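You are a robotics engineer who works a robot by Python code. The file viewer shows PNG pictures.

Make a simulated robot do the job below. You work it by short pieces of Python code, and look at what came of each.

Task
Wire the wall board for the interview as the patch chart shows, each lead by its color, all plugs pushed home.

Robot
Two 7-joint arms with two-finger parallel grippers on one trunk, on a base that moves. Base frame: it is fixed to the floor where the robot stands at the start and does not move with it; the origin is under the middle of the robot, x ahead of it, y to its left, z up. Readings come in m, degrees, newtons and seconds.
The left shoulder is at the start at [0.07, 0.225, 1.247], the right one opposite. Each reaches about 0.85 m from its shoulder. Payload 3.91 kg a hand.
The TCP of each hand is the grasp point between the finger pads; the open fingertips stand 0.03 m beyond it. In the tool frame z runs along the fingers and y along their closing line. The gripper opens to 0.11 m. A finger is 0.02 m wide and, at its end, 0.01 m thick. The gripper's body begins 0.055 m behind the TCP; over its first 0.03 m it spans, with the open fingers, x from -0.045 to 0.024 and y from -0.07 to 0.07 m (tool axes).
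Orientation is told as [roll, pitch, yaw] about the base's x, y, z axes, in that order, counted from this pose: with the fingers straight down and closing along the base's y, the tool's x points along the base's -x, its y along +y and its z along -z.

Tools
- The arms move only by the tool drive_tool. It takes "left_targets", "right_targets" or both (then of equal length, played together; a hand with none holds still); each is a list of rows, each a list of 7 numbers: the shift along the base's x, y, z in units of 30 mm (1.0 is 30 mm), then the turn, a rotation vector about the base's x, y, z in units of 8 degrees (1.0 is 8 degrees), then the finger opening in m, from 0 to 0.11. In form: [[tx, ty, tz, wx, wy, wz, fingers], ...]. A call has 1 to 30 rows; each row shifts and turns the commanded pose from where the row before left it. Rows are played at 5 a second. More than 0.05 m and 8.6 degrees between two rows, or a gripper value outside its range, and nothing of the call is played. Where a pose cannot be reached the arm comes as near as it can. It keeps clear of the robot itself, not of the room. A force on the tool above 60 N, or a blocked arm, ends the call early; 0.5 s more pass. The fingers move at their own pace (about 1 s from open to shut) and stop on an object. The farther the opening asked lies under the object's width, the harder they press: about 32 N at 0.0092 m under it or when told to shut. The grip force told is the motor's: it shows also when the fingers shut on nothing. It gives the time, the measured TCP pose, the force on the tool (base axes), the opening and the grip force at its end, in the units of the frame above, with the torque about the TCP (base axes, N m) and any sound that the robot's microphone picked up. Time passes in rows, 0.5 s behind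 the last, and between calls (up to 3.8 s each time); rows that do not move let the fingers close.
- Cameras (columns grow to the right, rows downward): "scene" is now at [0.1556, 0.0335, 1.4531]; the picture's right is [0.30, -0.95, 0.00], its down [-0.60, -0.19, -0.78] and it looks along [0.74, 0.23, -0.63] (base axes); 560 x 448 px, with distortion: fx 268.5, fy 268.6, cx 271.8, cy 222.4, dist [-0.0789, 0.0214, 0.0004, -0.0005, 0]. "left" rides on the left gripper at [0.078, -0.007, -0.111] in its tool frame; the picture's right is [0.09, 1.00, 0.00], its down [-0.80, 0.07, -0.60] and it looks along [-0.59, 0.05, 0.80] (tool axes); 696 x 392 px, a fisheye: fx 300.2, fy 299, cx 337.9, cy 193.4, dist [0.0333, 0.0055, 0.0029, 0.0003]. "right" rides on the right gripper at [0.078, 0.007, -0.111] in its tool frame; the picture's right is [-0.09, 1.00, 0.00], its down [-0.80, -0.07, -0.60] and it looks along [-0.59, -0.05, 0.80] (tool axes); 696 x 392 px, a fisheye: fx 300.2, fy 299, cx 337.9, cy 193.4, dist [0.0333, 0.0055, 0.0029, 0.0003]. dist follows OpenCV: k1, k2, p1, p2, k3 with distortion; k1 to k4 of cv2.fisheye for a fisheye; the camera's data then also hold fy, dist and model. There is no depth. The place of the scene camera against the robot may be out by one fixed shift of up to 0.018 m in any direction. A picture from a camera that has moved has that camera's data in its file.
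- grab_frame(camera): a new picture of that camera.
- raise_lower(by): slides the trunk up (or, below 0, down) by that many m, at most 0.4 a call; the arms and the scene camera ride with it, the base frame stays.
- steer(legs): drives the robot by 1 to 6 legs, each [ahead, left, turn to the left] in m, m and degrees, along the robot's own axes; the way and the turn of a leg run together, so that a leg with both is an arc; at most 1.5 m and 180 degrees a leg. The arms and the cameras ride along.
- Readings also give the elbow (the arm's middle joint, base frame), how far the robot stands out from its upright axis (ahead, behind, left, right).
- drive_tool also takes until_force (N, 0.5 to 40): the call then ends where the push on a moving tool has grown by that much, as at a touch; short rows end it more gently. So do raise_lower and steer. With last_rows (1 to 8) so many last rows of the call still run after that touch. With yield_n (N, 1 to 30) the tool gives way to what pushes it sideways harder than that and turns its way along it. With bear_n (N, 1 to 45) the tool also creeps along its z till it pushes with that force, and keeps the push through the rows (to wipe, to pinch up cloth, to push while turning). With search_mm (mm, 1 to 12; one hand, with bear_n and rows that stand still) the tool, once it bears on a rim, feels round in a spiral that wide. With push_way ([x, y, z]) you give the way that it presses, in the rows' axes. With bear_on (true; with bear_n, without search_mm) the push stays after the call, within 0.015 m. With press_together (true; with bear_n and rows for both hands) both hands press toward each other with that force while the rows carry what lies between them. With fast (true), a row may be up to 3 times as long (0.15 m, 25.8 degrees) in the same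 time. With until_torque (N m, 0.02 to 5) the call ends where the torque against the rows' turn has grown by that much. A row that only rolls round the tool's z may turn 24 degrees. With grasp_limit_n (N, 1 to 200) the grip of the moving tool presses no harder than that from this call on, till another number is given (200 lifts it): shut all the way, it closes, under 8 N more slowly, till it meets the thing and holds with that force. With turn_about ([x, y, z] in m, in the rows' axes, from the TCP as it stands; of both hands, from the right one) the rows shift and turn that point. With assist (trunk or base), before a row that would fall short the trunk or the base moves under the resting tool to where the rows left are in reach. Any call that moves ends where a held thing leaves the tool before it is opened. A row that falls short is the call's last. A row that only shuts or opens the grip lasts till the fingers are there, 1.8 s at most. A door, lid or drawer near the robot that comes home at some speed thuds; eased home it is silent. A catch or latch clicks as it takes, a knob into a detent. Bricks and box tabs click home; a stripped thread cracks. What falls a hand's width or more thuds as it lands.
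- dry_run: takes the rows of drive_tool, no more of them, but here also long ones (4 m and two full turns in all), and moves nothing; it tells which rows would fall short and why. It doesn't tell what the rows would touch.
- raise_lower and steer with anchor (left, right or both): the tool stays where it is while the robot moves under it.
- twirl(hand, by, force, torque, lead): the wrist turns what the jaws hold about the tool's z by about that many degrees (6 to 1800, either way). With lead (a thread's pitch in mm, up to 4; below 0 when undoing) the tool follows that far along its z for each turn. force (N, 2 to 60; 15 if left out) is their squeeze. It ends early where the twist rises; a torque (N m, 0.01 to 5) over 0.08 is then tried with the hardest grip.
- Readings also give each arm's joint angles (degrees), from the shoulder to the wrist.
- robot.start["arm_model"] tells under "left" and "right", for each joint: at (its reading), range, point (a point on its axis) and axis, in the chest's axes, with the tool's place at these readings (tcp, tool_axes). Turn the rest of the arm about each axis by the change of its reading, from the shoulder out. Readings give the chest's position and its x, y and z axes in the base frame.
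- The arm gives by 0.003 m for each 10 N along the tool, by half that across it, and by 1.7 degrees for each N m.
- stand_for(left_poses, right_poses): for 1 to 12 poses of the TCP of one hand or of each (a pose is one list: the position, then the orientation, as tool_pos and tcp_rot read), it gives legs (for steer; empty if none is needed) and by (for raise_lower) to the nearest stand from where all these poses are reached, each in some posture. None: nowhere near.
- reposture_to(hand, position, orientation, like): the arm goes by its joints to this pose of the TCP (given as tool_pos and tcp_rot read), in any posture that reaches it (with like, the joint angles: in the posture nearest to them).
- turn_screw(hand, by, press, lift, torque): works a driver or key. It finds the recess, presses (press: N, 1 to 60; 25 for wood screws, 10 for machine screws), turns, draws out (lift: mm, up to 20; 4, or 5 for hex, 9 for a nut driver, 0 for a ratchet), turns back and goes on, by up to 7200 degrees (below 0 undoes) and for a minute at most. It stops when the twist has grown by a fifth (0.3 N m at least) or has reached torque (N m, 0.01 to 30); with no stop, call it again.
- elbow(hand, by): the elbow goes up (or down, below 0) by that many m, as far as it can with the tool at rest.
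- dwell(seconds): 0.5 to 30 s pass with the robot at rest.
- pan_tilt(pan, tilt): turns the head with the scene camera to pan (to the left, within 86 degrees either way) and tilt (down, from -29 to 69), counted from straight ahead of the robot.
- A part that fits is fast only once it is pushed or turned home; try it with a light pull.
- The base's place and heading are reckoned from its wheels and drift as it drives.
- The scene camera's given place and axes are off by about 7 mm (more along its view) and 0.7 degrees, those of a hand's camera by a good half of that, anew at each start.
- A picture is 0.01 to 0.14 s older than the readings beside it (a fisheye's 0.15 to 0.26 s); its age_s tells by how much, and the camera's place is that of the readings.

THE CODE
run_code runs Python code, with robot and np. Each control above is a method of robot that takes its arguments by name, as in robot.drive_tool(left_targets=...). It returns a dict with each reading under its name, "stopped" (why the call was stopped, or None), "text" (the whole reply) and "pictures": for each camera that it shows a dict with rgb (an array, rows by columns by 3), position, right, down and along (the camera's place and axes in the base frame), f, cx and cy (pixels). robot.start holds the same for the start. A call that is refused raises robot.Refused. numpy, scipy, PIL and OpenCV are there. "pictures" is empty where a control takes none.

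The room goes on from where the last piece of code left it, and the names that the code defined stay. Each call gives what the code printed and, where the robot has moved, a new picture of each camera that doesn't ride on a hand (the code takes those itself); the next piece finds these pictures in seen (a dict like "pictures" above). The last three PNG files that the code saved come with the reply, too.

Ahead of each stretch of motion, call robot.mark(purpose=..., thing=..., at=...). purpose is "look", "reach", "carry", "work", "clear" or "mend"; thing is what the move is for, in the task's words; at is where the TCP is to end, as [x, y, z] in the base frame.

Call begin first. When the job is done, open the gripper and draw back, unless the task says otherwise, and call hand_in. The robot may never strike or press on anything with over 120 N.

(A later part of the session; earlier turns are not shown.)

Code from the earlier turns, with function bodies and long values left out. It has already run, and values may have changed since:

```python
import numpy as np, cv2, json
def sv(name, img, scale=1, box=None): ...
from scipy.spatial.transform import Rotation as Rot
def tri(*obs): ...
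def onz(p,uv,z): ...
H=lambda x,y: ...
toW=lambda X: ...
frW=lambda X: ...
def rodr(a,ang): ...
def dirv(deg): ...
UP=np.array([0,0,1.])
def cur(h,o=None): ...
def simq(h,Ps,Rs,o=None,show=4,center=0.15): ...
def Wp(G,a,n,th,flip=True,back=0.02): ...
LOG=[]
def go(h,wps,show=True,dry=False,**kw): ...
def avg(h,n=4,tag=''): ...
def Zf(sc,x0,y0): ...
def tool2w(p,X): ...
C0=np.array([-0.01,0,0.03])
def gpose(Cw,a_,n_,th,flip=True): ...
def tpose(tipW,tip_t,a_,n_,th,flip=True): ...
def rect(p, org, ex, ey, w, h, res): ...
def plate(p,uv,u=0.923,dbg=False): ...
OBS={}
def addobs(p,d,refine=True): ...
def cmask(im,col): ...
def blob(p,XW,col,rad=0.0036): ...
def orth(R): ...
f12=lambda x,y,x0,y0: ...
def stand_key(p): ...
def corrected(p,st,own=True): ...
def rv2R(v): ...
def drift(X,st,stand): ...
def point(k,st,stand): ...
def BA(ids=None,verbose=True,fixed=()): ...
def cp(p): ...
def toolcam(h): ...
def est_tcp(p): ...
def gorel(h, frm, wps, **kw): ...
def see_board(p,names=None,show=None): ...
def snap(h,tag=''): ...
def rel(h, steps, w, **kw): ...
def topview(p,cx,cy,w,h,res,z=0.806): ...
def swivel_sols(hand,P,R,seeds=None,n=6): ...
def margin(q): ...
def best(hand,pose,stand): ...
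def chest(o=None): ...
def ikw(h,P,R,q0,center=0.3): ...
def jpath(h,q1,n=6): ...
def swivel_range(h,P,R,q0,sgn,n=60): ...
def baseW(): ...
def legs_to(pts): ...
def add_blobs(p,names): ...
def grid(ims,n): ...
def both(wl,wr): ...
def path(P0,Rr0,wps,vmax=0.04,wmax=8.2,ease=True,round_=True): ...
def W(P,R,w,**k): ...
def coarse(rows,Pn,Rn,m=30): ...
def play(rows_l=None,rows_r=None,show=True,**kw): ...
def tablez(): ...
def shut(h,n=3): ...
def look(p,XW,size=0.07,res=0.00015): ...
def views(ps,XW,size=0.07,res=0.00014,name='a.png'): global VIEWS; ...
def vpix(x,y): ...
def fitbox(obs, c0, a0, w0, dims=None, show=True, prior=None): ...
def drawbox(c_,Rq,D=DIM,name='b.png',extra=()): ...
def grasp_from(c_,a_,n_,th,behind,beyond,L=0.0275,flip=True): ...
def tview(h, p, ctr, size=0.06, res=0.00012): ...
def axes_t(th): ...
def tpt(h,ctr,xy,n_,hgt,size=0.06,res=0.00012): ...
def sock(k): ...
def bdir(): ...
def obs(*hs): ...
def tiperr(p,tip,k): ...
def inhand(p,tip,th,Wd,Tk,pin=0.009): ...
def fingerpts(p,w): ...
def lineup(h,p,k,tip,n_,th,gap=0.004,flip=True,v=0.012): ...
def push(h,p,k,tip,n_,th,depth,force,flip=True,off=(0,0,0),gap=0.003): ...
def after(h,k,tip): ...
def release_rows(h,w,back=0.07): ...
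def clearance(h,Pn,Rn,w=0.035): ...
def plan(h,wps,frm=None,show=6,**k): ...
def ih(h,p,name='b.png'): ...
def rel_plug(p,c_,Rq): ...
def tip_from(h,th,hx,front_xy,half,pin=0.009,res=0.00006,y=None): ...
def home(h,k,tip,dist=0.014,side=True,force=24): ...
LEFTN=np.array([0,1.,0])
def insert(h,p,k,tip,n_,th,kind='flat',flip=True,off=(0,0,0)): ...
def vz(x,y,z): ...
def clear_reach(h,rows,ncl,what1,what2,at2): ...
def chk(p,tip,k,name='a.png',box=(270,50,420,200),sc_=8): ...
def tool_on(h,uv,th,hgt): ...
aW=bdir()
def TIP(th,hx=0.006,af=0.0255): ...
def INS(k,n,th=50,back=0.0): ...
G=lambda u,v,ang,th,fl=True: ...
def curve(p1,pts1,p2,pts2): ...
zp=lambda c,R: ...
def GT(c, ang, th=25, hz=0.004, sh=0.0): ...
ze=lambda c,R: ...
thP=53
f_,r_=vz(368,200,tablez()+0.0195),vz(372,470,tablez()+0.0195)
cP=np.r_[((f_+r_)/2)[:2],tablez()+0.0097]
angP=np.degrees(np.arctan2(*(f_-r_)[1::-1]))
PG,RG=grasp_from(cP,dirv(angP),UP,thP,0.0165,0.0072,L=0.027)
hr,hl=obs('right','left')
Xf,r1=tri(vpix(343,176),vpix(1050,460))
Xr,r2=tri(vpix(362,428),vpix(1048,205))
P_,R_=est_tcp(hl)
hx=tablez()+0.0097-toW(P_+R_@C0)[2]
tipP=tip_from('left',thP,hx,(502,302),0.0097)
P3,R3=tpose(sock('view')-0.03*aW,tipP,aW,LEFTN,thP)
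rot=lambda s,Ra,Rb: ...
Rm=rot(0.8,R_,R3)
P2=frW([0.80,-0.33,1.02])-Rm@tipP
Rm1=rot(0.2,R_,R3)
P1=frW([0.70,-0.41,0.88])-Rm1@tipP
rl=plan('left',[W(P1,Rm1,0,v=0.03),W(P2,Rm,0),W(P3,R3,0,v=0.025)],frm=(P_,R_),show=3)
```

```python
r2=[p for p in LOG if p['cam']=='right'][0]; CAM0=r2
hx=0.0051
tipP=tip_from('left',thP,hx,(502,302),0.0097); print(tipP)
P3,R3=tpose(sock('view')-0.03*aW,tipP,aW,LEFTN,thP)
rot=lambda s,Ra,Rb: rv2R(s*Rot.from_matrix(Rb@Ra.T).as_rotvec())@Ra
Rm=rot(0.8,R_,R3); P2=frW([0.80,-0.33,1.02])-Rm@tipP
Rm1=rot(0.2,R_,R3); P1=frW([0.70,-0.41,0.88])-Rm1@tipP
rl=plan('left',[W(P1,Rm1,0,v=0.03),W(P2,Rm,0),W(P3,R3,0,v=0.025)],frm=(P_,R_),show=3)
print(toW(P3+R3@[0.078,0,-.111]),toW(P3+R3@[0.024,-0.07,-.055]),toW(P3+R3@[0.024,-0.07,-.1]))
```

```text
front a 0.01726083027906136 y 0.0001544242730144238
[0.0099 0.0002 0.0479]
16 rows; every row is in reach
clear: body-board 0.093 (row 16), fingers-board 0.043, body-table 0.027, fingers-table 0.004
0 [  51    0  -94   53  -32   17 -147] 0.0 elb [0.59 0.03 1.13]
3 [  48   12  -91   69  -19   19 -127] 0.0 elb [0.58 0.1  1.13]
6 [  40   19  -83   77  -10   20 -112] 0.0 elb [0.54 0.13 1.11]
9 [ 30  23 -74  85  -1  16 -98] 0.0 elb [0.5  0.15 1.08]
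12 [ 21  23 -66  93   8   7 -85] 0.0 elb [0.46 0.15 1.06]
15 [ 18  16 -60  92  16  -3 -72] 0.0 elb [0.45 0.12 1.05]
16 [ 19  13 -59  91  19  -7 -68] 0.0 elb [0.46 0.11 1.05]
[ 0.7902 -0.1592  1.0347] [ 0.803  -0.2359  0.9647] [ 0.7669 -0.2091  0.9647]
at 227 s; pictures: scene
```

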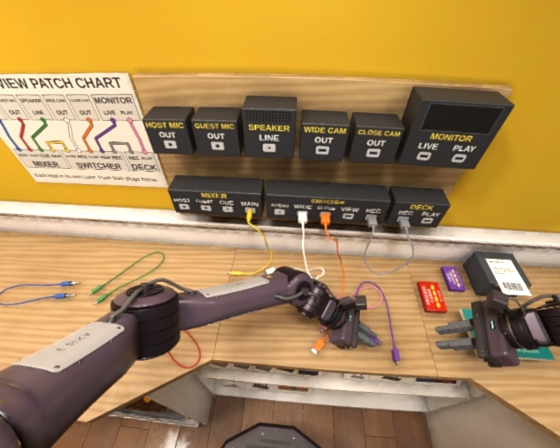

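```python
robot.mark(purpose='carry',thing='purple plug to SWITCHER VIEW',at=list(map(float,P3)))
o=play(rows_l=rl)
hl,hr,sc=obs('left','right','scene'); print(tiperr(hl,tipP,'view')); chk(hl,tipP,'view',box=(270,30,420,180)); sv('b.png',sc['rgb'],5,(220,170,480,400)); sv('c.png',hl['rgb'],2)
```

```text
t=231.2 stopped=None
 left W=[ 0.831  -0.2881  1.0342] rpy=[89.6, 0.0, -112.6] F=[ 0.4 -0.2 -0.1] M=[-0.04 -0.02  0.  ] w=0.0108 g=32.1 q=[3, -2, -36, 92, -1, -5, -90]
 left joints allow a turn about the tool's z of: [170.0, -20.0]
[['closecam'], [], ['cue', 'audio', 'dplay', 'hostmic', 'guestmic', 'speaker', 'widecam', 'closecam', 'live', 'mplay']]
[-0.0305  0.0003 -0.0005]
at 232 s; pictures: scene, a.png, b.png, c.png
```

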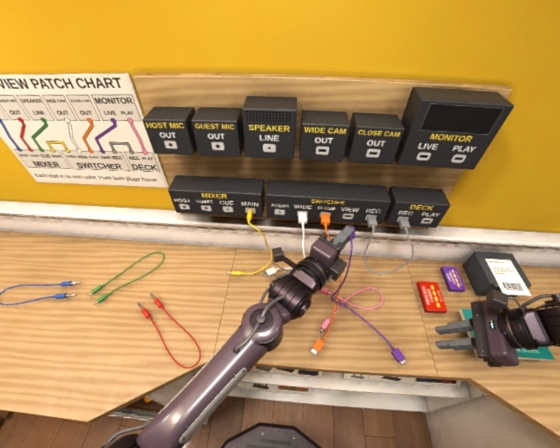

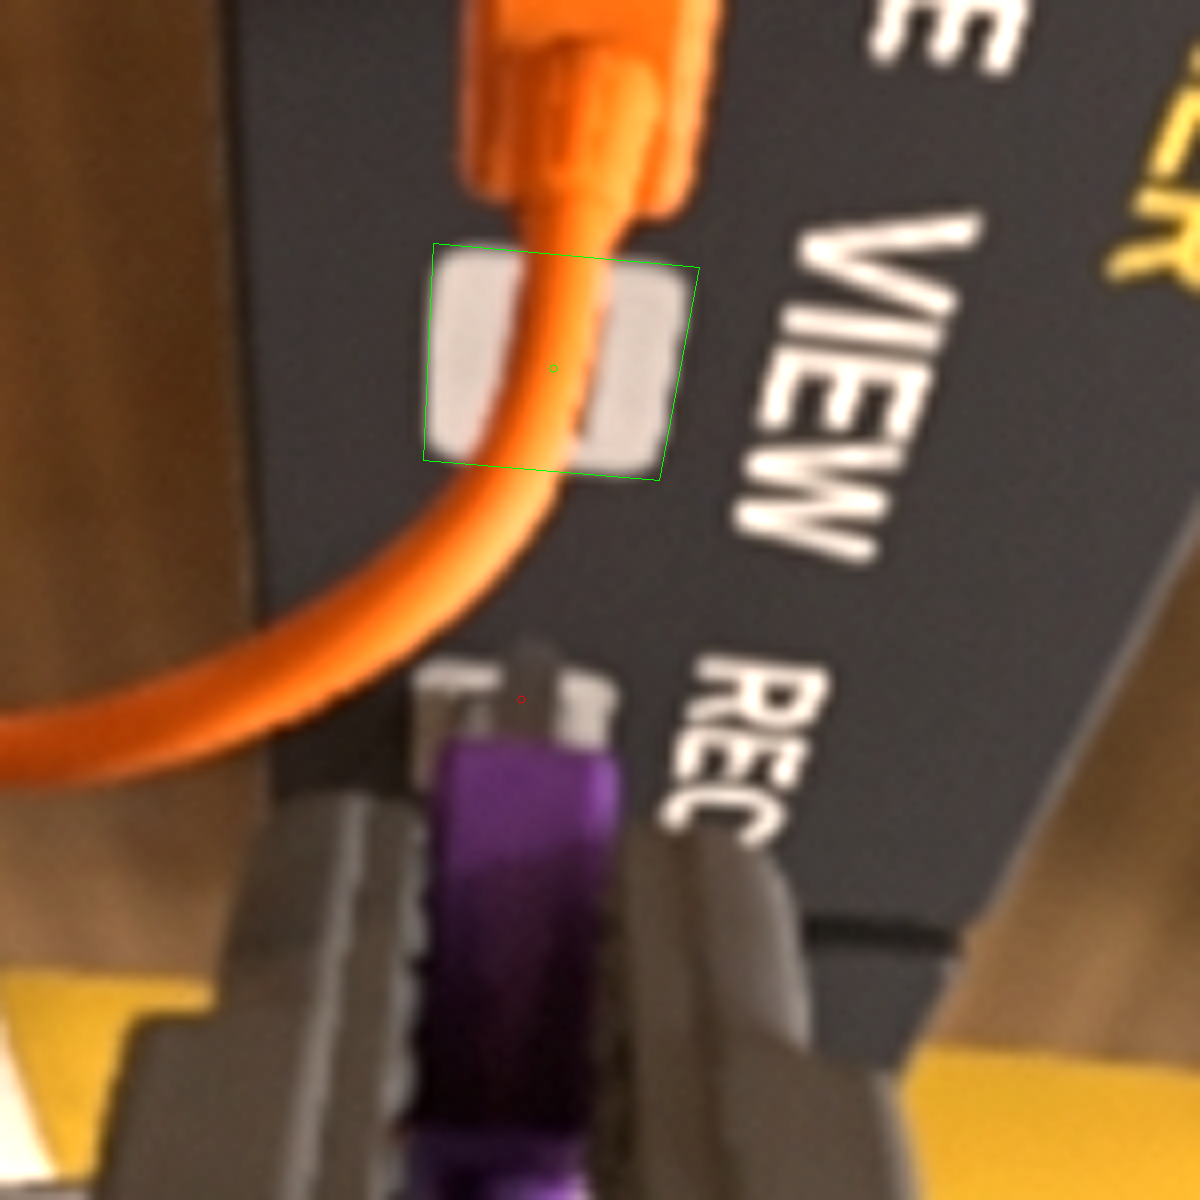

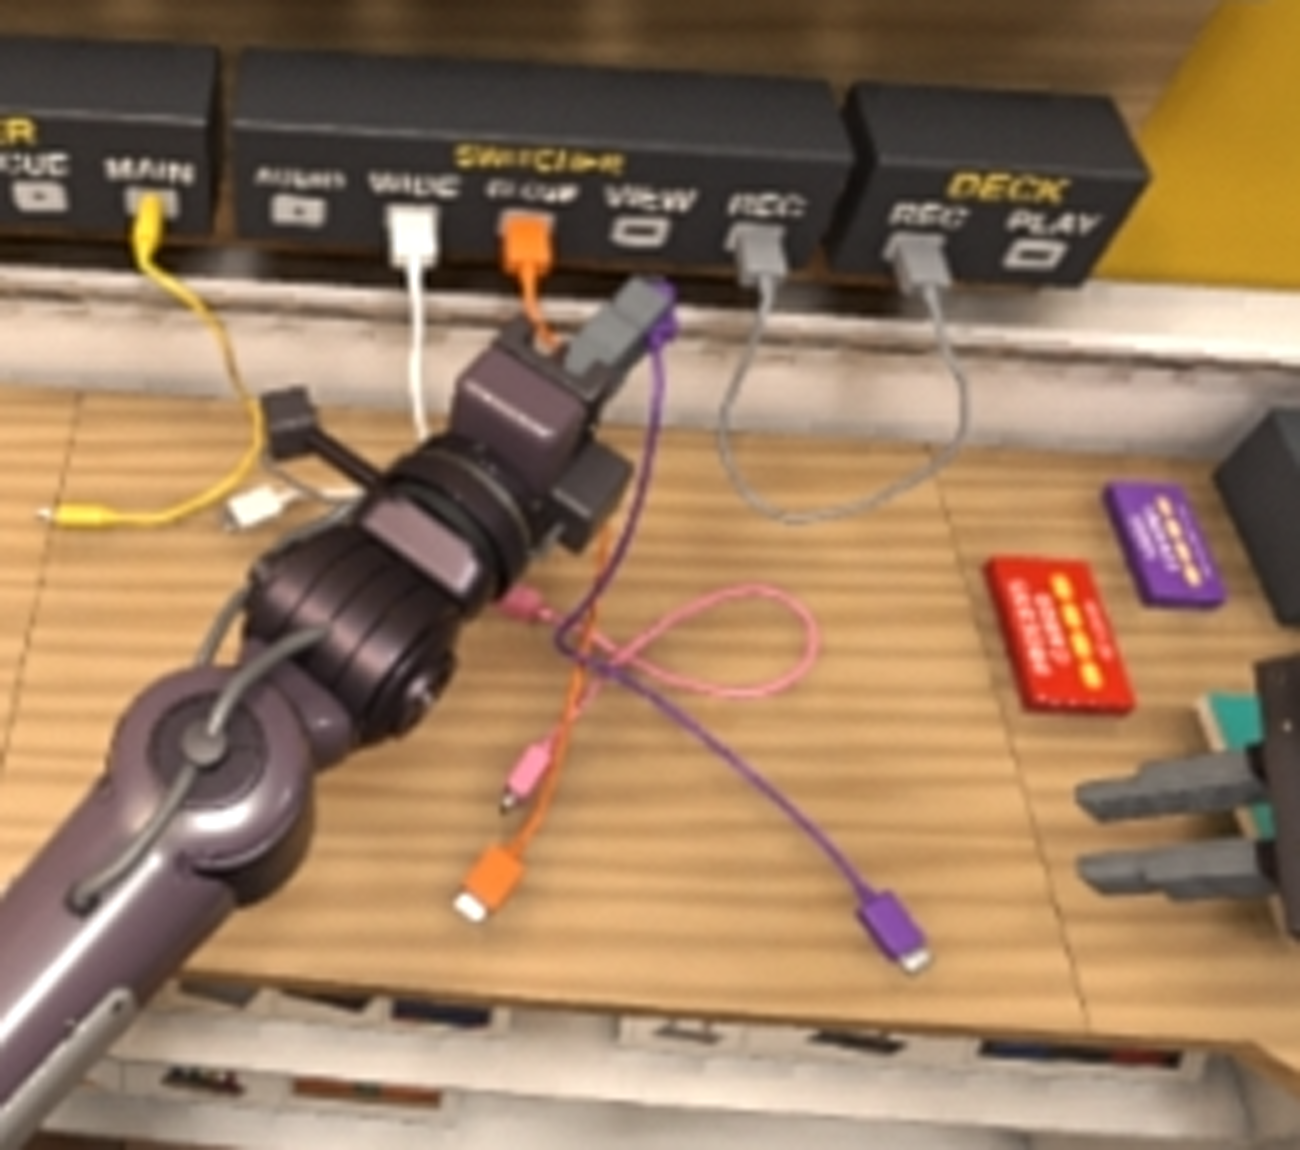

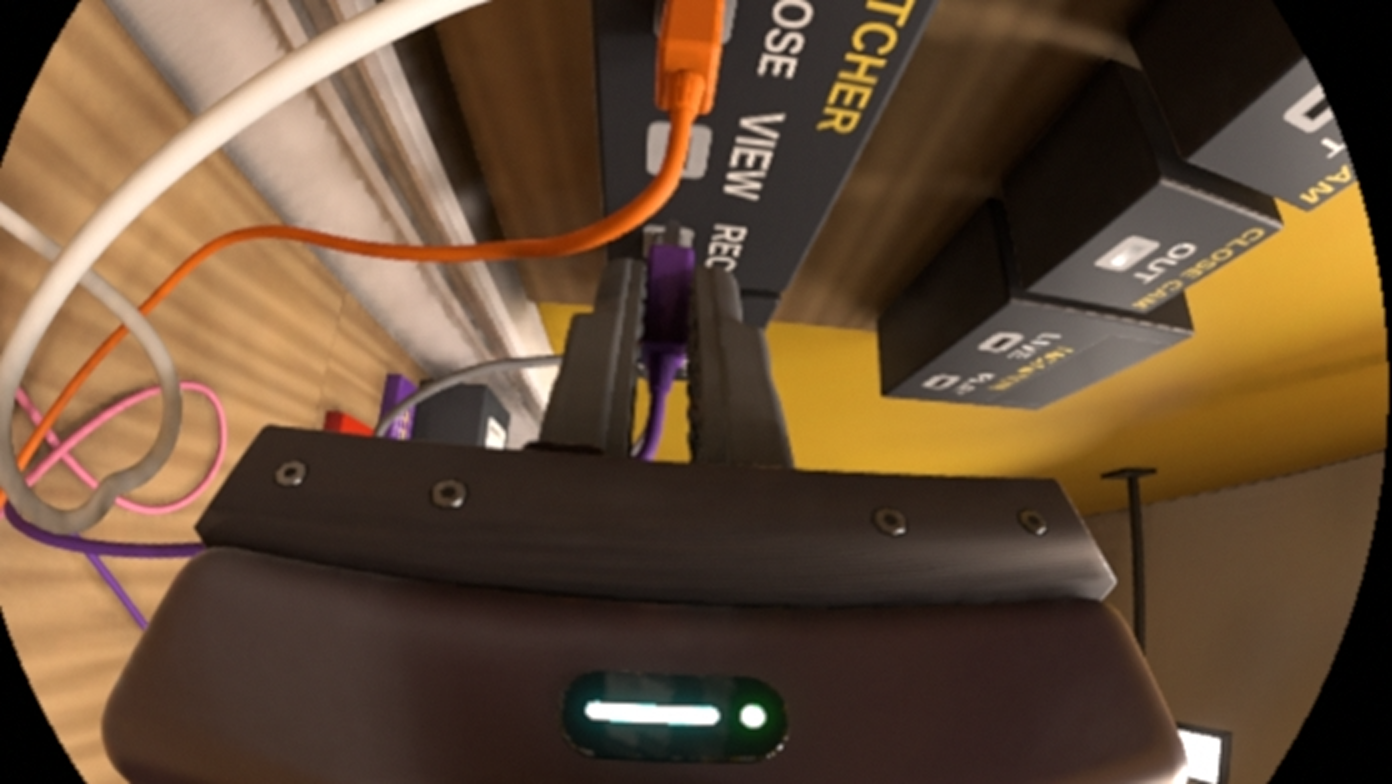

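```python
OBS[hl['id']]['view']=np.array(Zf(8,270,30)(551,368)); BA(verbose=False); print(tiperr(hl,tipP,'view'))
def insert(h,p,k,tip,n_,th,kind='flat',flip=True,off=(0,0,0)):
    pin,need,more=dict(flat=(0.009,0.0011,0.014),mini=(0.014,0.004,0.0135),big=(0.03,0.006,0.02))[kind]
    p2=push(h,p,k,tip,n_,th,pin+0.001,6,flip=flip,off=off); e=tiperr(p2,tip,k)
    if e[0]<need: print('NOT ENTERED'); return p2
    return home(h,k,tip,dist=(pin-e[0])+0.007)
p2=insert('left',hl,'view',tipP,LEFTN,thP)
```

```text
[-0.0305  0.0003 -0.0004]
t=234.0 stopped=stopped in row 6 (left hand): the force on the tool changed by as much as was asked; the commanded pose now lies on the row's line, as far along as the tool got
 left W=[ 0.8629 -0.2892  1.0348] rpy=[90.1, 0.1, -113.4] F=[-2.4  1.1  0.2] M=[ 0.03  0.04 -0.01] w=0.0108 g=31.9 q=[8, -3, -33, 86, -4, -4, -88]
 left joints allow a turn about the tool's z of: [170.0, -20.0] | stopped in row 6 (left hand): the force on the tool changed by as much as was asked; the commanded pose now lies on the row's line, as far along as the tool got
['closecam']
tip err [ 0.0003 -0.0009 -0.0002]
NOT ENTERED
at 234 s; pictures: scene, a.png
```

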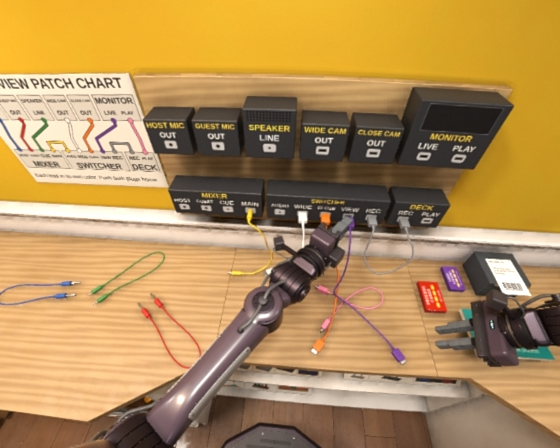

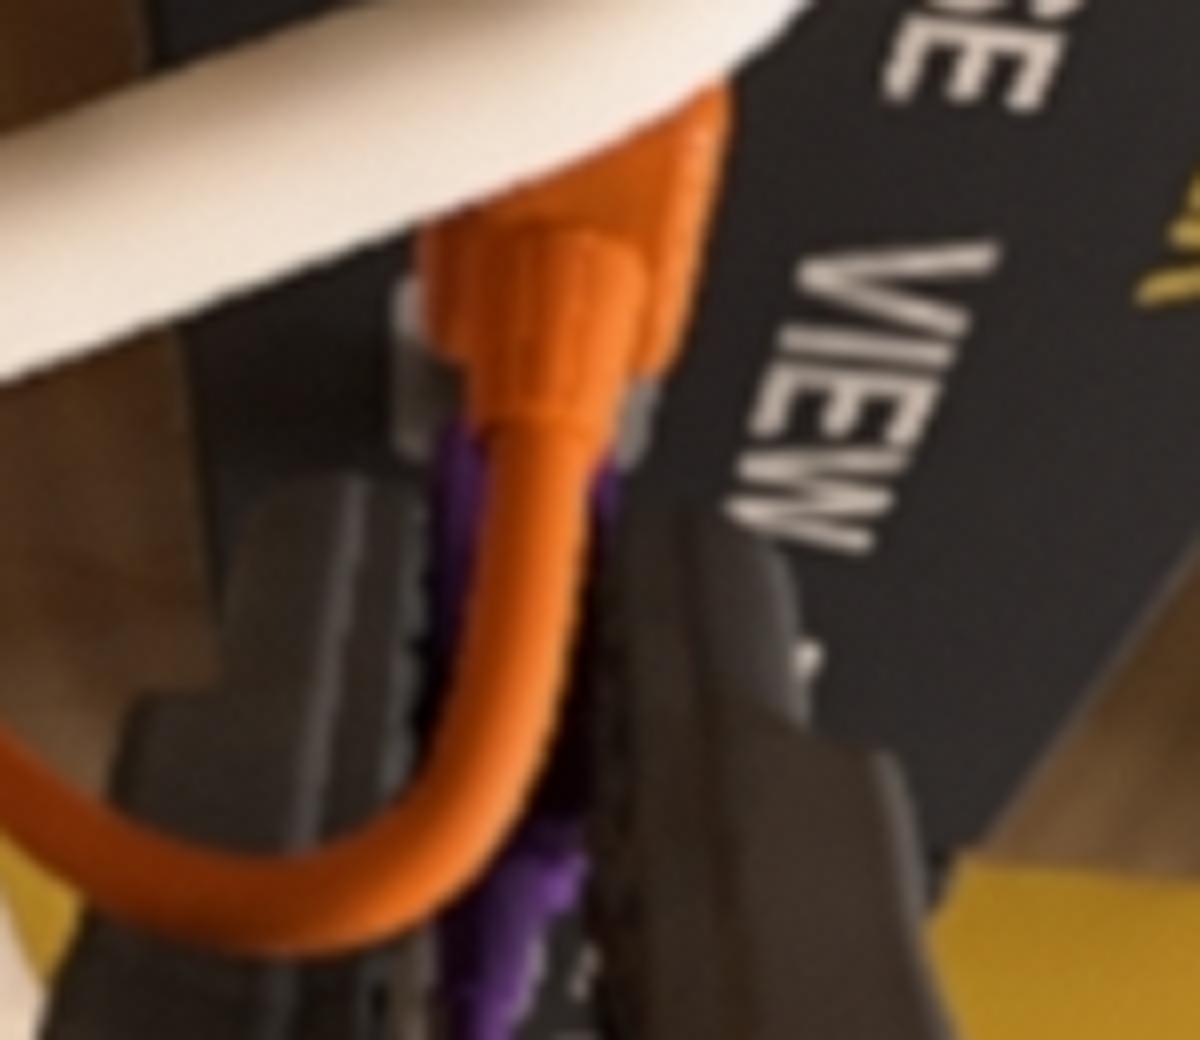

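```python
o=rel('left',[([-0.001,0.0012,0],1),(aW*0.010,5)],0.0,until_force=6)
p2=after('left','view',tipP)
```

```text
t=235.6 stopped=stopped in row 6 (left hand): the force on the tool changed by as much as was asked; the commanded pose now lies on the row's line, as far along as the tool got
 left W=[ 0.8658 -0.2874  1.0352] rpy=[90.2, 0.1, -113.8] F=[-0.6 -0.7  0.3] M=[-0.02  0.01 -0.03] w=0.0107 g=31.6 q=[8, -3, -33, 86, -4, -3, -88]
 left joints allow a turn about the tool's z of: [170.0, -20.0] | stopped in row 6 (left hand): the force on the tool changed by as much as was asked; the commanded pose now lies on the row's line, as far along as the tool got
['closecam']
tip err [0.0028 0.     0.0002]
at 236 s; pictures: scene, a.png
```

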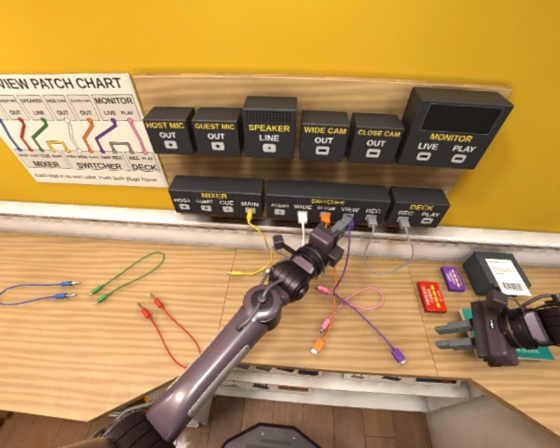

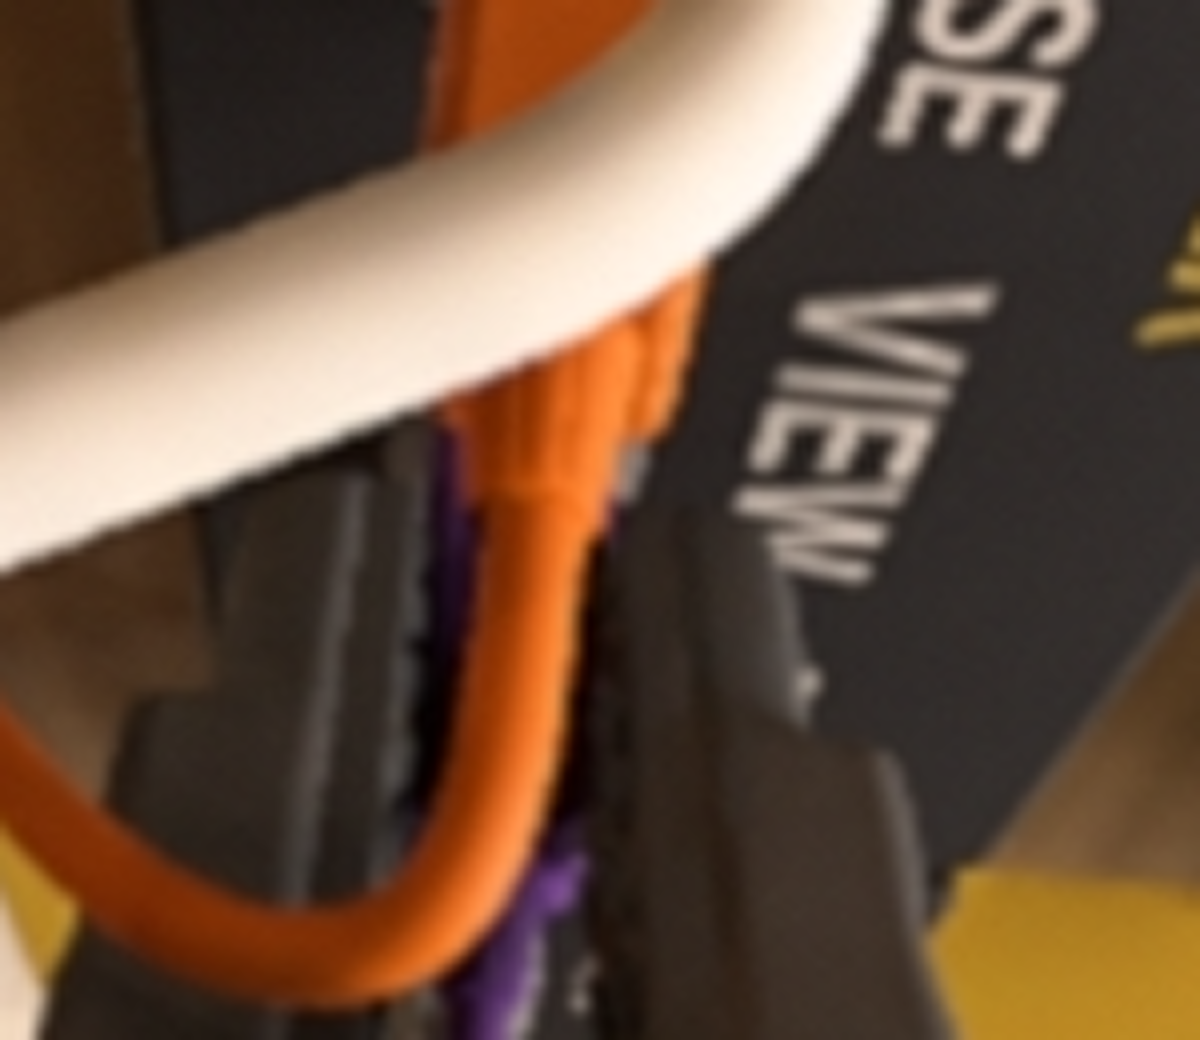

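```python
p2=home('left','view',tipP,dist=0.0135)
hr,sc=obs('right','scene'); sv('b.png',sc['rgb'],5,(220,170,480,400)); sv('c.png',hr['rgb'],2); sv('a.png',p2['rgb'],2)
```

```text
t=237.5 stopped=None
 left W=[ 0.8713 -0.2875  1.0344] rpy=[90.3, -0.2, -114.0] F=[-16.8   1.9   0.3] M=[-0.04 -0.   -0.1 ] w=0.0107 g=32.4 q=[10, -3, -33, 83, -5, -3, -87]
 left joints allow a turn about the tool's z of: [180.0, -20.0] | heard: snap
t=238.4 stopped=None
 left W=[ 0.871  -0.2879  1.0344] rpy=[90.3, -0.3, -113.4] F=[ 3.5 -2.6  0.2] M=[ 0.02 -0.03 -0.01] w=0.0107 g=32.2 q=[9, -3, -33, 85, -4, -3, -87]
 left joints allow a turn about the tool's z of: [170.0, -20.0]
['closecam']
tip err [ 0.0078  0.0001 -0.0005]
[[], ['guest', 'cue', 'audio', 'dplay', 'hostmic', 'guestmic', 'speaker', 'widecam', 'closecam', 'live', 'mplay']]
at 238 s; pictures: scene, b.png, c.png, a.png
```

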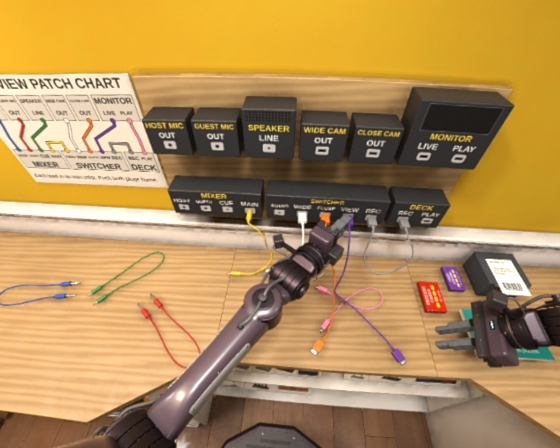

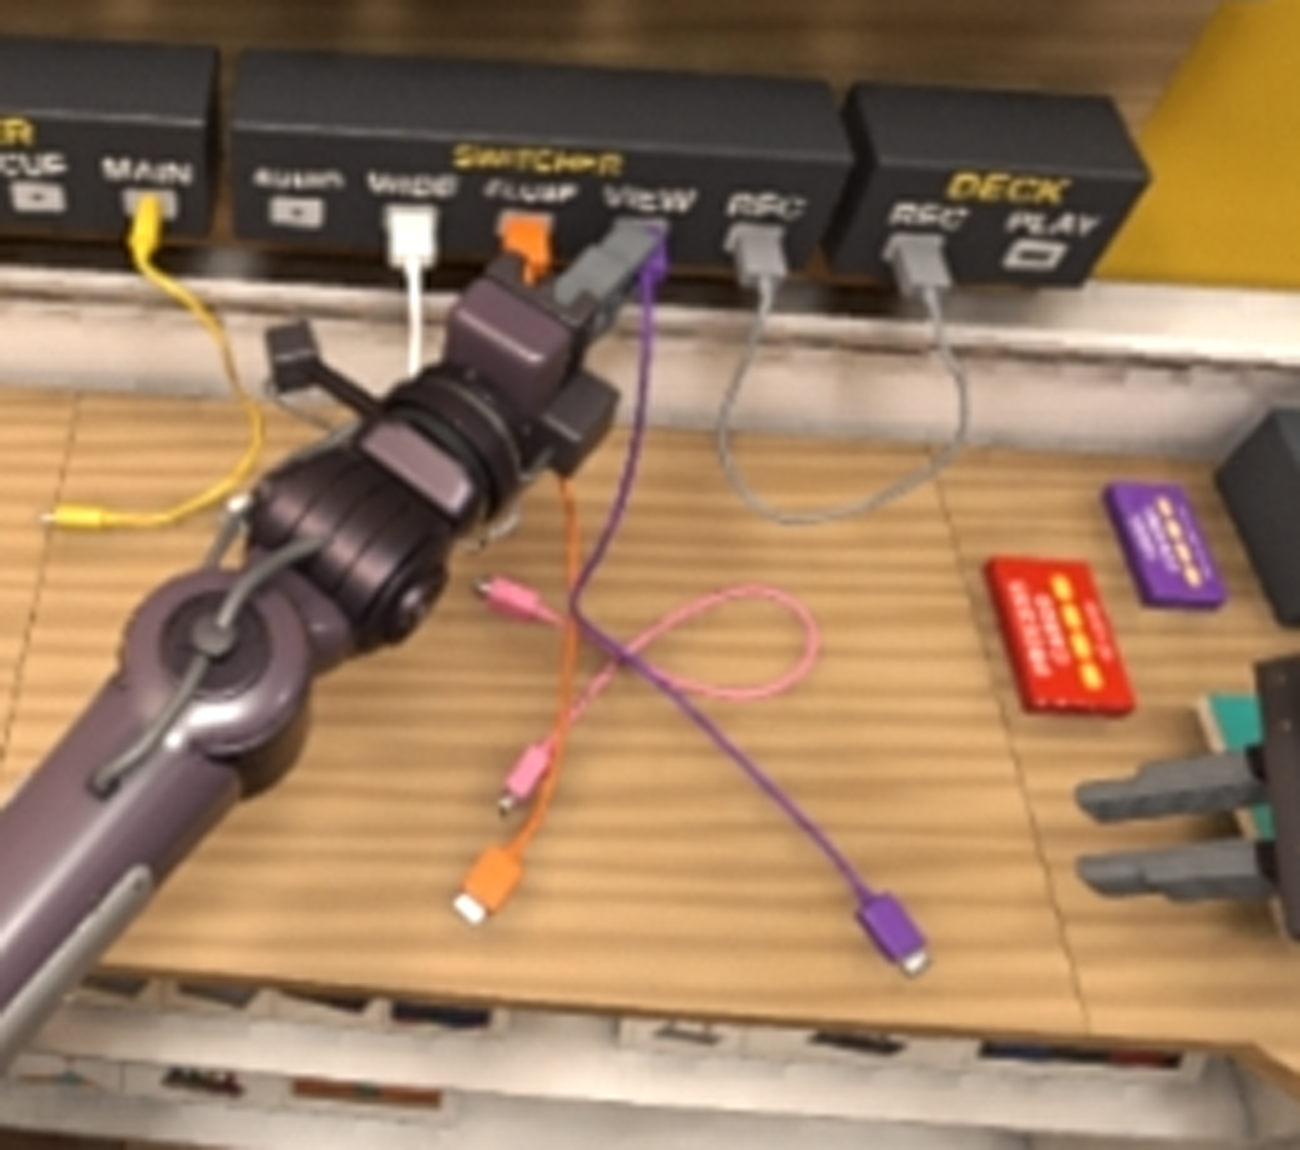

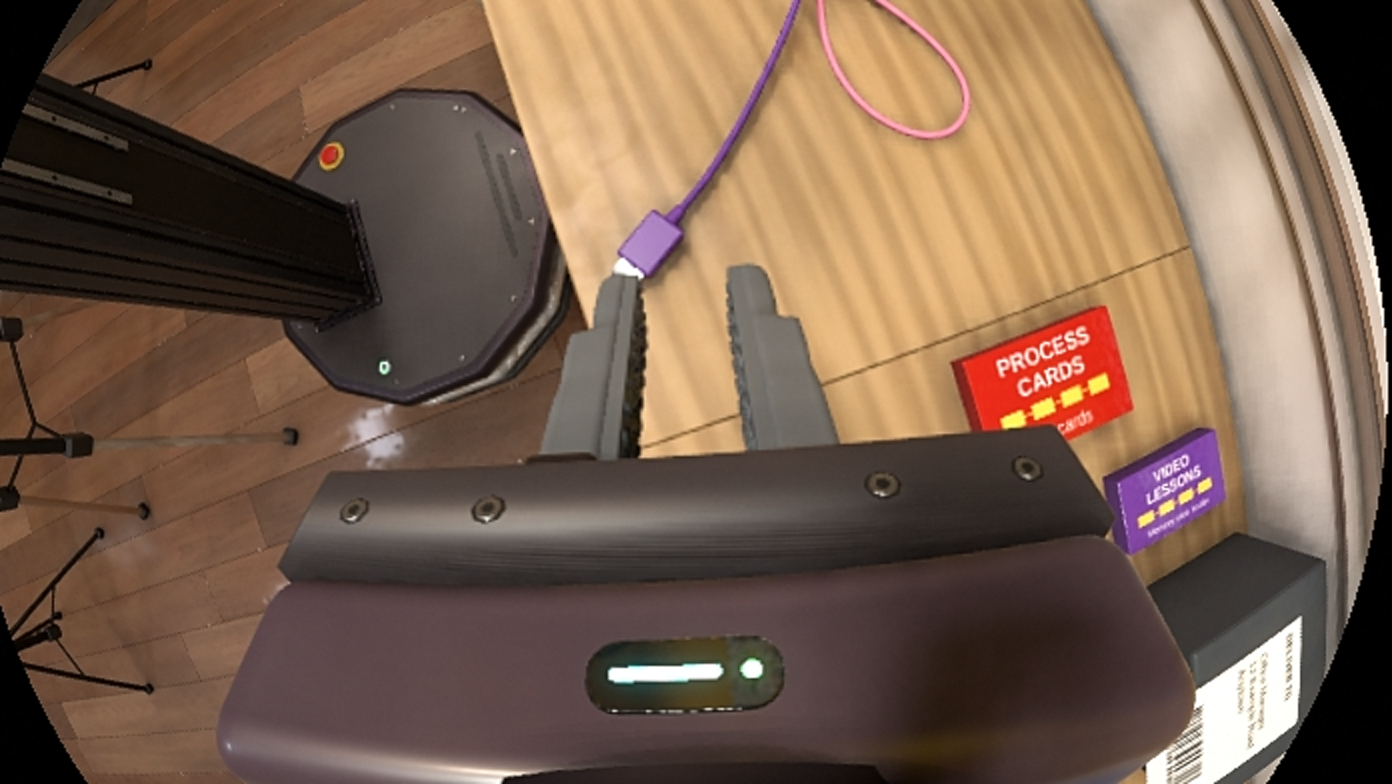

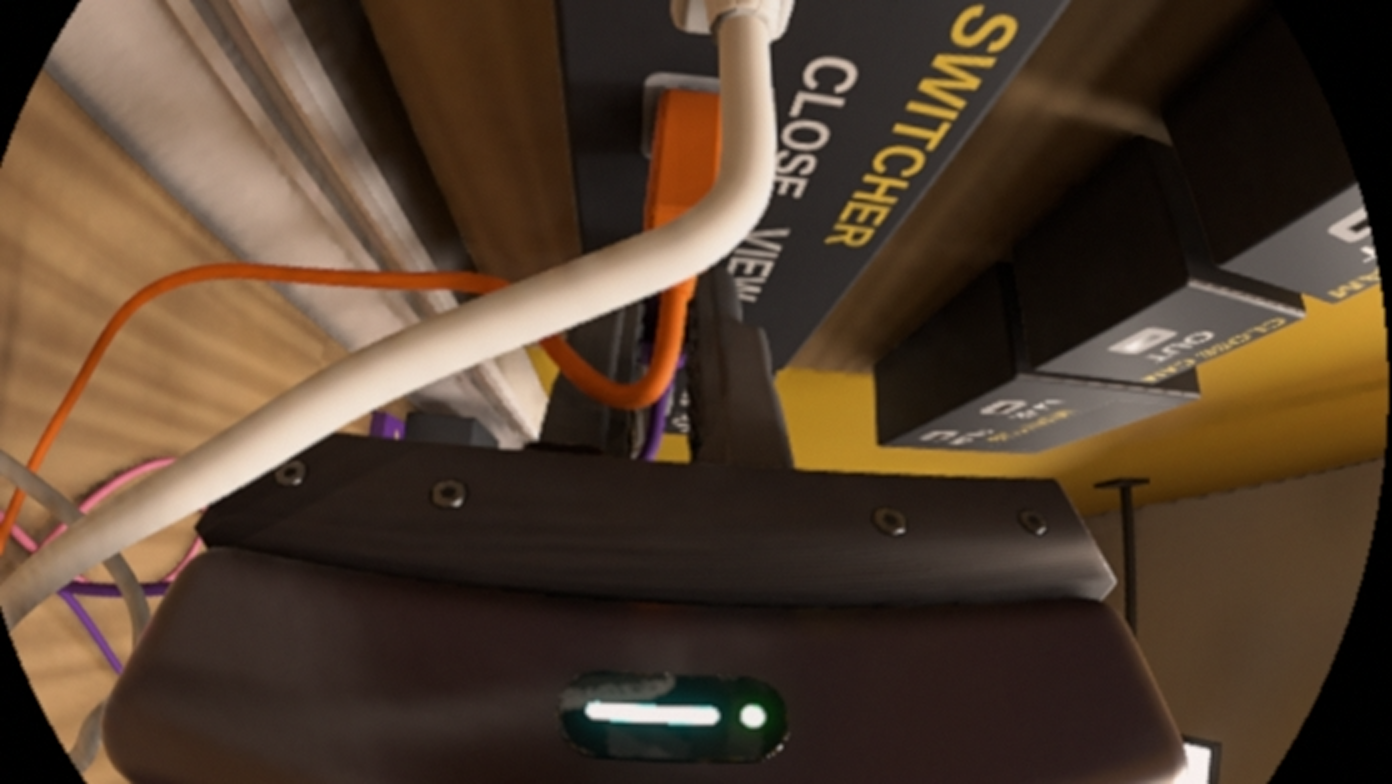

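```python
st_=(0.283,-0.168,0,1.325)
for k in ('live','closecam','widecam','mplay','dplay','audio'):
    print(k,[(h,nm)+best(h,INS(k,n,55),st_) for h,nm,n in (('left','UP',UP),('right','UP',UP))])
print('O2 turn by left',best('left',G(.675,-.25,-25,30),st_),best('left',G(.69,-.21,-100,30),st_))
print('O2 take right',best('right',G(.69,-.21,90,55),st_),best('right',G(.69,-.21,100,55),st_))
print('P2 take left',best('left',G(.68,-.41,265,55),st_),best('left',G(.68,-.39,255,55),st_))
qs,qr=cp(sc),cp(hr); z5=Zf(5,220,170)
for nm,a,b in (('O2',(505,858),(475,897)),('P2',(873,900),(908,950)),('Pk1',(545,745),(512,788)),('Pk2',(537,605),(492,590))):
    A,B=toW(onz(qs,z5(*a),0.81)),toW(onz(qs,z5(*b),0.81)); print(nm,(A+B)/2,np.degrees(np.arctan2(*(B-A)[1::-1])))
A,B=toW(onz(qr,H(668,218),0.8115)),toW(onz(qr,H(633,265),0.8115)); print('P2',(A+B)/2,np.degrees(np.arctan2(*(B-A)[1::-1])))
```

```text
live [('left', 'UP', -99, None), ('right', 'UP', 22, [30, 7, -10, 117, 58, -93, 133])]
closecam [('left', 'UP', 11, [62, -12, -52, 79, -35, -93, -92]), ('right', 'UP', 21, [30, -1, -2, 117, -48, -92, -131])]
widecam [('left', 'UP', 19, [51, -1, -42, 97, -35, -96, -103]), ('right', 'UP', 20, [38, 4, -24, 110, -41, -94, -116])]
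mplay [('left', 'UP', -99, None), ('right', 'UP', 25, [80, 75, -65, 114, -58, -27, -63])]
dplay [('left', 'UP', -99, None), ('right', 'UP', 35, [28, 72, -43, 109, -23, -34, -91])]
audio [('left', 'UP', 43, [61, 28, -77, 101, -37, -70, -66]), ('right', 'UP', 41, [61, 19, -78, 94, -38, -73, -65])]
O2 turn by left (40, [40, 18, -90, 93, -25, -60, -87]) (36, [64, 23, -105, 82, -40, 1, -136])
O2 take right (26, [52, 44, -102, 84, -17, 24, -145]) (24, [60, 39, -111, 78, -19, 34, -147])
P2 take left (22, [54, 0, -107, 58, -15, 15, -131]) (21, [58, -2, -112, 53, -17, 28, -133])
O2 [ 0.6692 -0.2586  0.81  ] 143.23817385935018
P2 [ 0.6601 -0.457   0.81  ] -150.85629252150682
Pk1 [ 0.7285 -0.2798  0.81  ] 143.78473848265054
Pk2 [ 0.8281 -0.275   0.81  ] 73.52301724958653
P2 [ 0.659  -0.457   0.8115] -145.21111303181843
at 238 s; pictures: none, as the robot has not moved
```

```python
cO2=np.array([0.669,-0.2586,0.806]); PT,RT=GT(cO2,-37,th=30,hz=0.0025)
Pc,Rc=cur('left')
wps=[W(Pc,Rc,0.023,n=3),W(Pc+frW([-0.10,0.035,0.005]),Rc,0.023,v=0.025),W(frW([0.68,-0.24,1.0]),rot(0.6,Rc,RT),0.032),W(PT+[0,0,0.045],RT,0.032)]
PE,RE=GT(np.array([0.69,-0.215,0]),-108,th=30,hz=0.0028)
rl=plan('left',wps+[W(PT,RT,0.032),W(PE,RE,0.032)],show=3)
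for th in (10,25):
    print(th,[best('right',GT(np.array(c),a,th=th),st_) for c,a in (([.659,-.457,0],35),([.68,-.41,0],-40),([.70,-.37,0],-105))])
```

```text
30 rows; every row is in reach
clear: body-board 0.054 (row 0), fingers-board 0.005, body-table 0.059, fingers-table 0.003
0 [ 12   1 -38  84   0  -3 -82] 0.0 elb [0.43 0.04 1.03]
3 [ 18   7 -49  84   9  -4 -72] 0.0 elb [0.46 0.07 1.04]
6 [ 12  18 -56  99  18  -7 -71] 0.0 elb [0.42 0.13 1.04]
9 [ 13  29 -61 110  16 -14 -76] 0.0 elb [0.42 0.18 1.06]
12 [ 20  37 -65 117   3 -27 -82] 0.0 elb [0.45 0.22 1.09]
15 [ 27  38 -67 122 -16 -42 -85] 0.0 elb [0.47 0.22 1.11]
18 [ 34  30 -75 112 -29 -52 -90] 0.0 elb [0.51 0.19 1.1 ]
21 [ 40  21 -88  98 -28 -55 -96] 0.0 elb [0.54 0.14 1.1 ]
24 [  46   26  -92   95  -32  -36 -110] 0.0 elb [0.56 0.16 1.13]
27 [  54   26  -94   90  -39  -16 -127] 0.0 elb [0.58 0.17 1.16]
30 [  64   21 -103   80  -45    5 -144] 0.0 elb [0.61 0.14 1.2 ]
10 [(34, [39, 68, -76, 105, -49, -24, -101]), (30, [-10, 11, 1, 103, -49, -84, -89]), (17, [-1, 10, -17, 96, 5, -98, -63])]
25 [(34, [11, 76, -57, 110, -25, -18, -117]), (35, [7, 44, -42, 107, -48, -74, -44]), (9, [9, 16, -33, 89, 1, -106, -47])]
at 238 s; pictures: scene
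```

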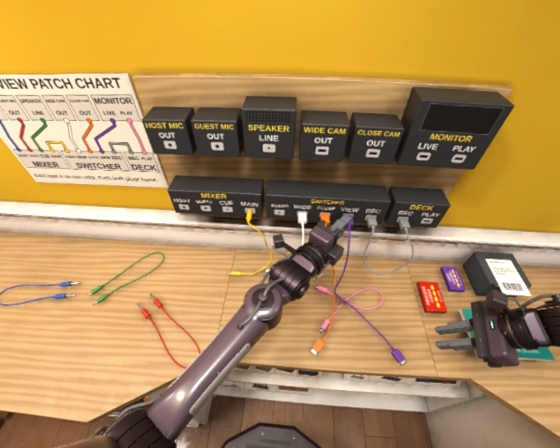

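```python
rl=path(Pc,Rc,wps)[0]
robot.mark(purpose='clear',thing='purple plug in SWITCHER VIEW',at=list(map(float,wps[1]['P'])))
o=play(rows_l=rl[:7])
if not o['stopped'] and 'heard' not in o['text']:
    robot.mark(purpose='reach',thing='orange lead, second plug (to turn it)',at=list(map(float,PT)))
    o=play(rows_l=rl[7:])
hl,hr,sc=obs('left','right','scene'); views([cp(hl),cp(sc)],cO2,0.09,0.00014); sv('b.png',sc['rgb'],5,(220,170,480,400))
```

```text
t=241.7 stopped=None
 left W=[ 0.7809 -0.2562  1.0401] rpy=[90.3, -0.3, -113.4] F=[-0.5  0.3  0.6] M=[ 0.02 -0.   -0.01] w=0.0229 g=0.0 q=[-6, 6, -36, 104, -1, -5, -89]
 left joints allow a turn about the tool's z of: [150.0, -60.0]
t=244.9 stopped=None
 left W=[ 0.6572 -0.2521  0.8788] rpy=[-0.2, 29.9, 156.0] F=[ 1.  -0.9 -0.3] M=[ 0.02  0.01 -0.05] w=0.0318 g=0.1 q=[19, 20, -66, 104, -22, -66, -124]
 left joints allow a turn about the tool's z of: [160.0, -150.0]
[[], [], ['guest', 'cue', 'audio', 'dplay', 'hostmic', 'guestmic', 'speaker', 'widecam', 'closecam', 'live', 'mplay']]
at 245 s; pictures: scene, a.png, b.png
```

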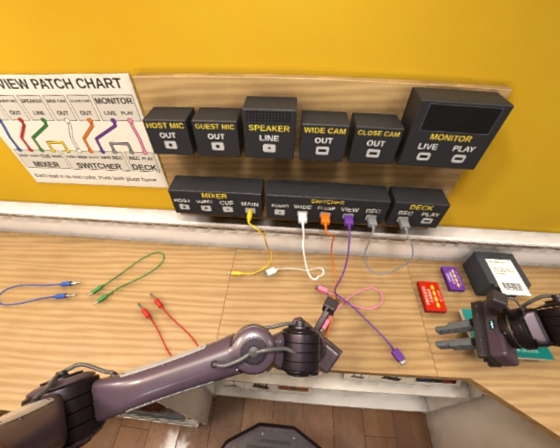

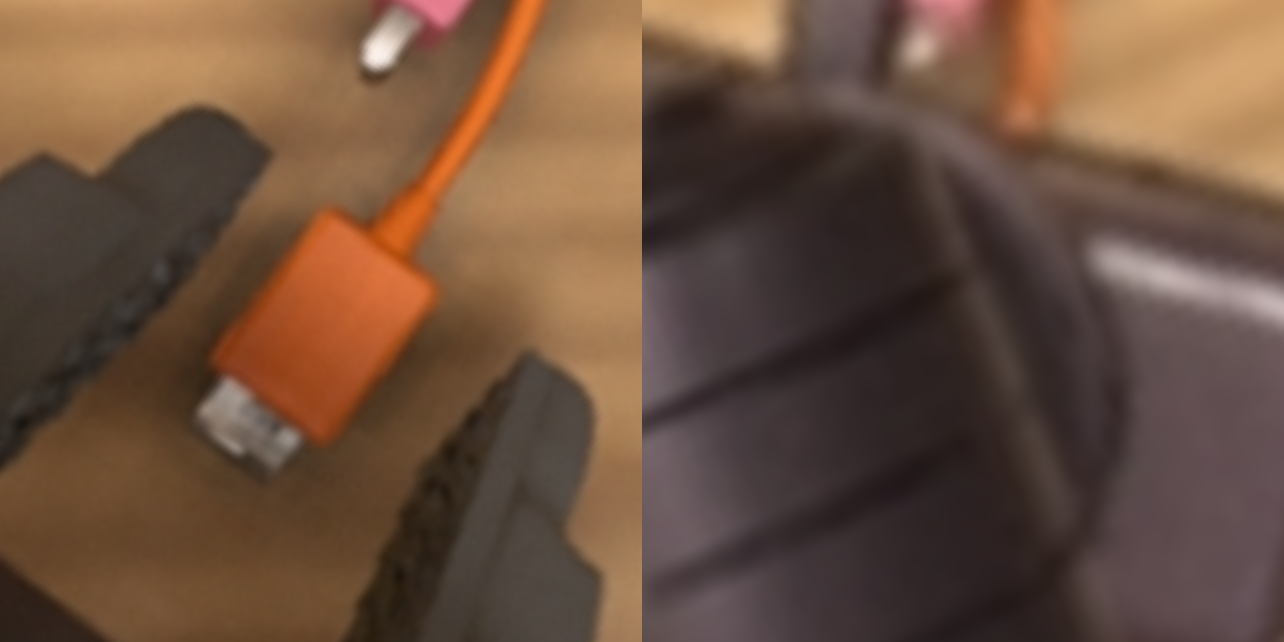

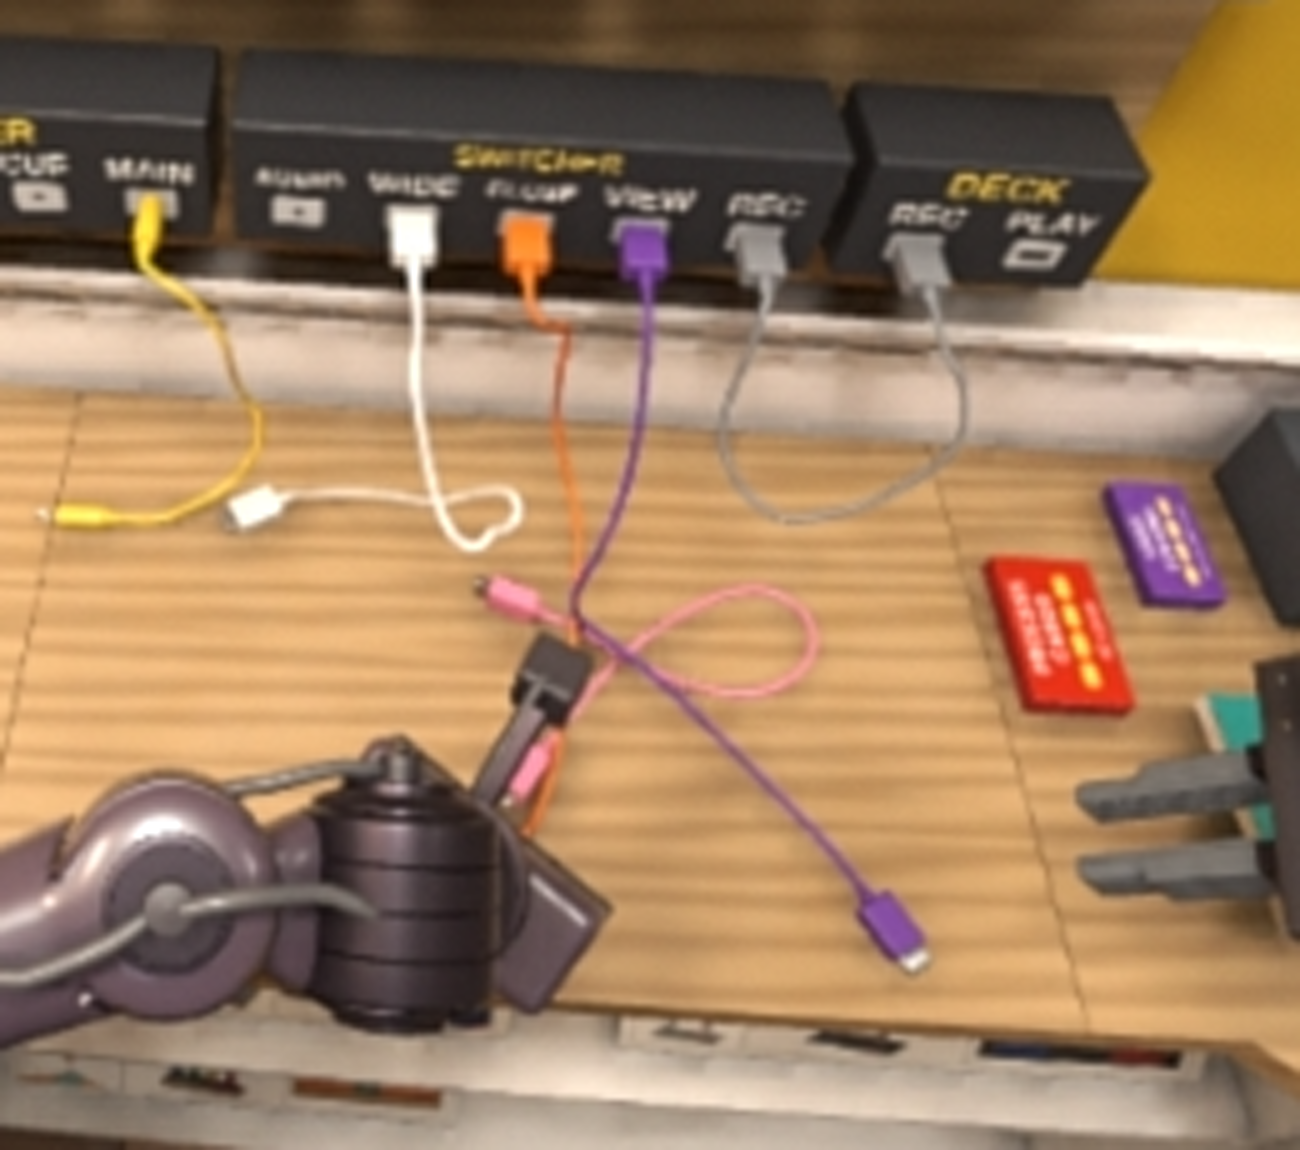

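```python
zt=tablez()+0.011
r_=(vz(326,208,zt)+vz(440,288,zt))/2; f_=(vz(210,360,zt)+vz(325,445,zt))/2; cO2=(r_+f_)/2; ang=np.degrees(np.arctan2(*(r_-f_)[1::-1])); print(cO2,ang,np.linalg.norm(r_-f_))
PT,RT=GT(cO2,ang,th=30,hz=0.0025); fr=est_tcp(hl)
o=play(rows_l=path(*fr,[W(PT,RT,0.032,v=0.016)])[0]+[[0,0,0,0,0,0,0.0]]*3)
PE,RE=GT(np.array([0.68,-0.215,0]),-110,th=30,hz=0.003); Pm,Rm=GT(np.array([0.668,-0.235,0]),-70,th=30,hz=0.008)
robot.mark(purpose='carry',thing='orange plug, turned on the bench for a plugging grip',at=list(map(float,PE)))
o=play(rows_l=path(PT,RT,[W(Pm,Rm,0),W(PE+[0,0,0.003],RE,0),W(PE,RE,0,n=1)])[0])
hl,hr,sc=obs('left','right','scene'); sv('a.png',hl['rgb'],2); sv('b.png',sc['rgb'],5,(220,170,480,400))
```

```text
[ 0.6683 -0.2591  0.8115] -36.785199152423246 0.026286101290545
t=247.0 stopped=None
 left W=[ 0.6591 -0.2514  0.8339] rpy=[0.3, 30.0, 156.9] F=[ 0.7 -0.7 -0.1] M=[ 0.02 -0.04  0.02] w=0.0189 g=31.6 q=[22, 20, -73, 97, -14, -59, -125]
 left joints allow a turn about the tool's z of: [150.0, -140.0]
t=249.6 stopped=None
 left W=[ 0.6838 -0.2034  0.8352] rpy=[0.0, 29.8, 83.4] F=[0.3 0.1 0.2] M=[-0.01  0.01  0.  ] w=0.0189 g=31.9 q=[43, 21, -70, 77, -65, -14, -162]
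 left joints allow a turn about the tool's z of: [60.0, -350.0]
[[], [], ['cue', 'audio', 'dplay', 'hostmic', 'guestmic', 'speaker', 'widecam', 'closecam', 'live', 'mplay']]
at 250 s; pictures: scene, a.png, b.png
```

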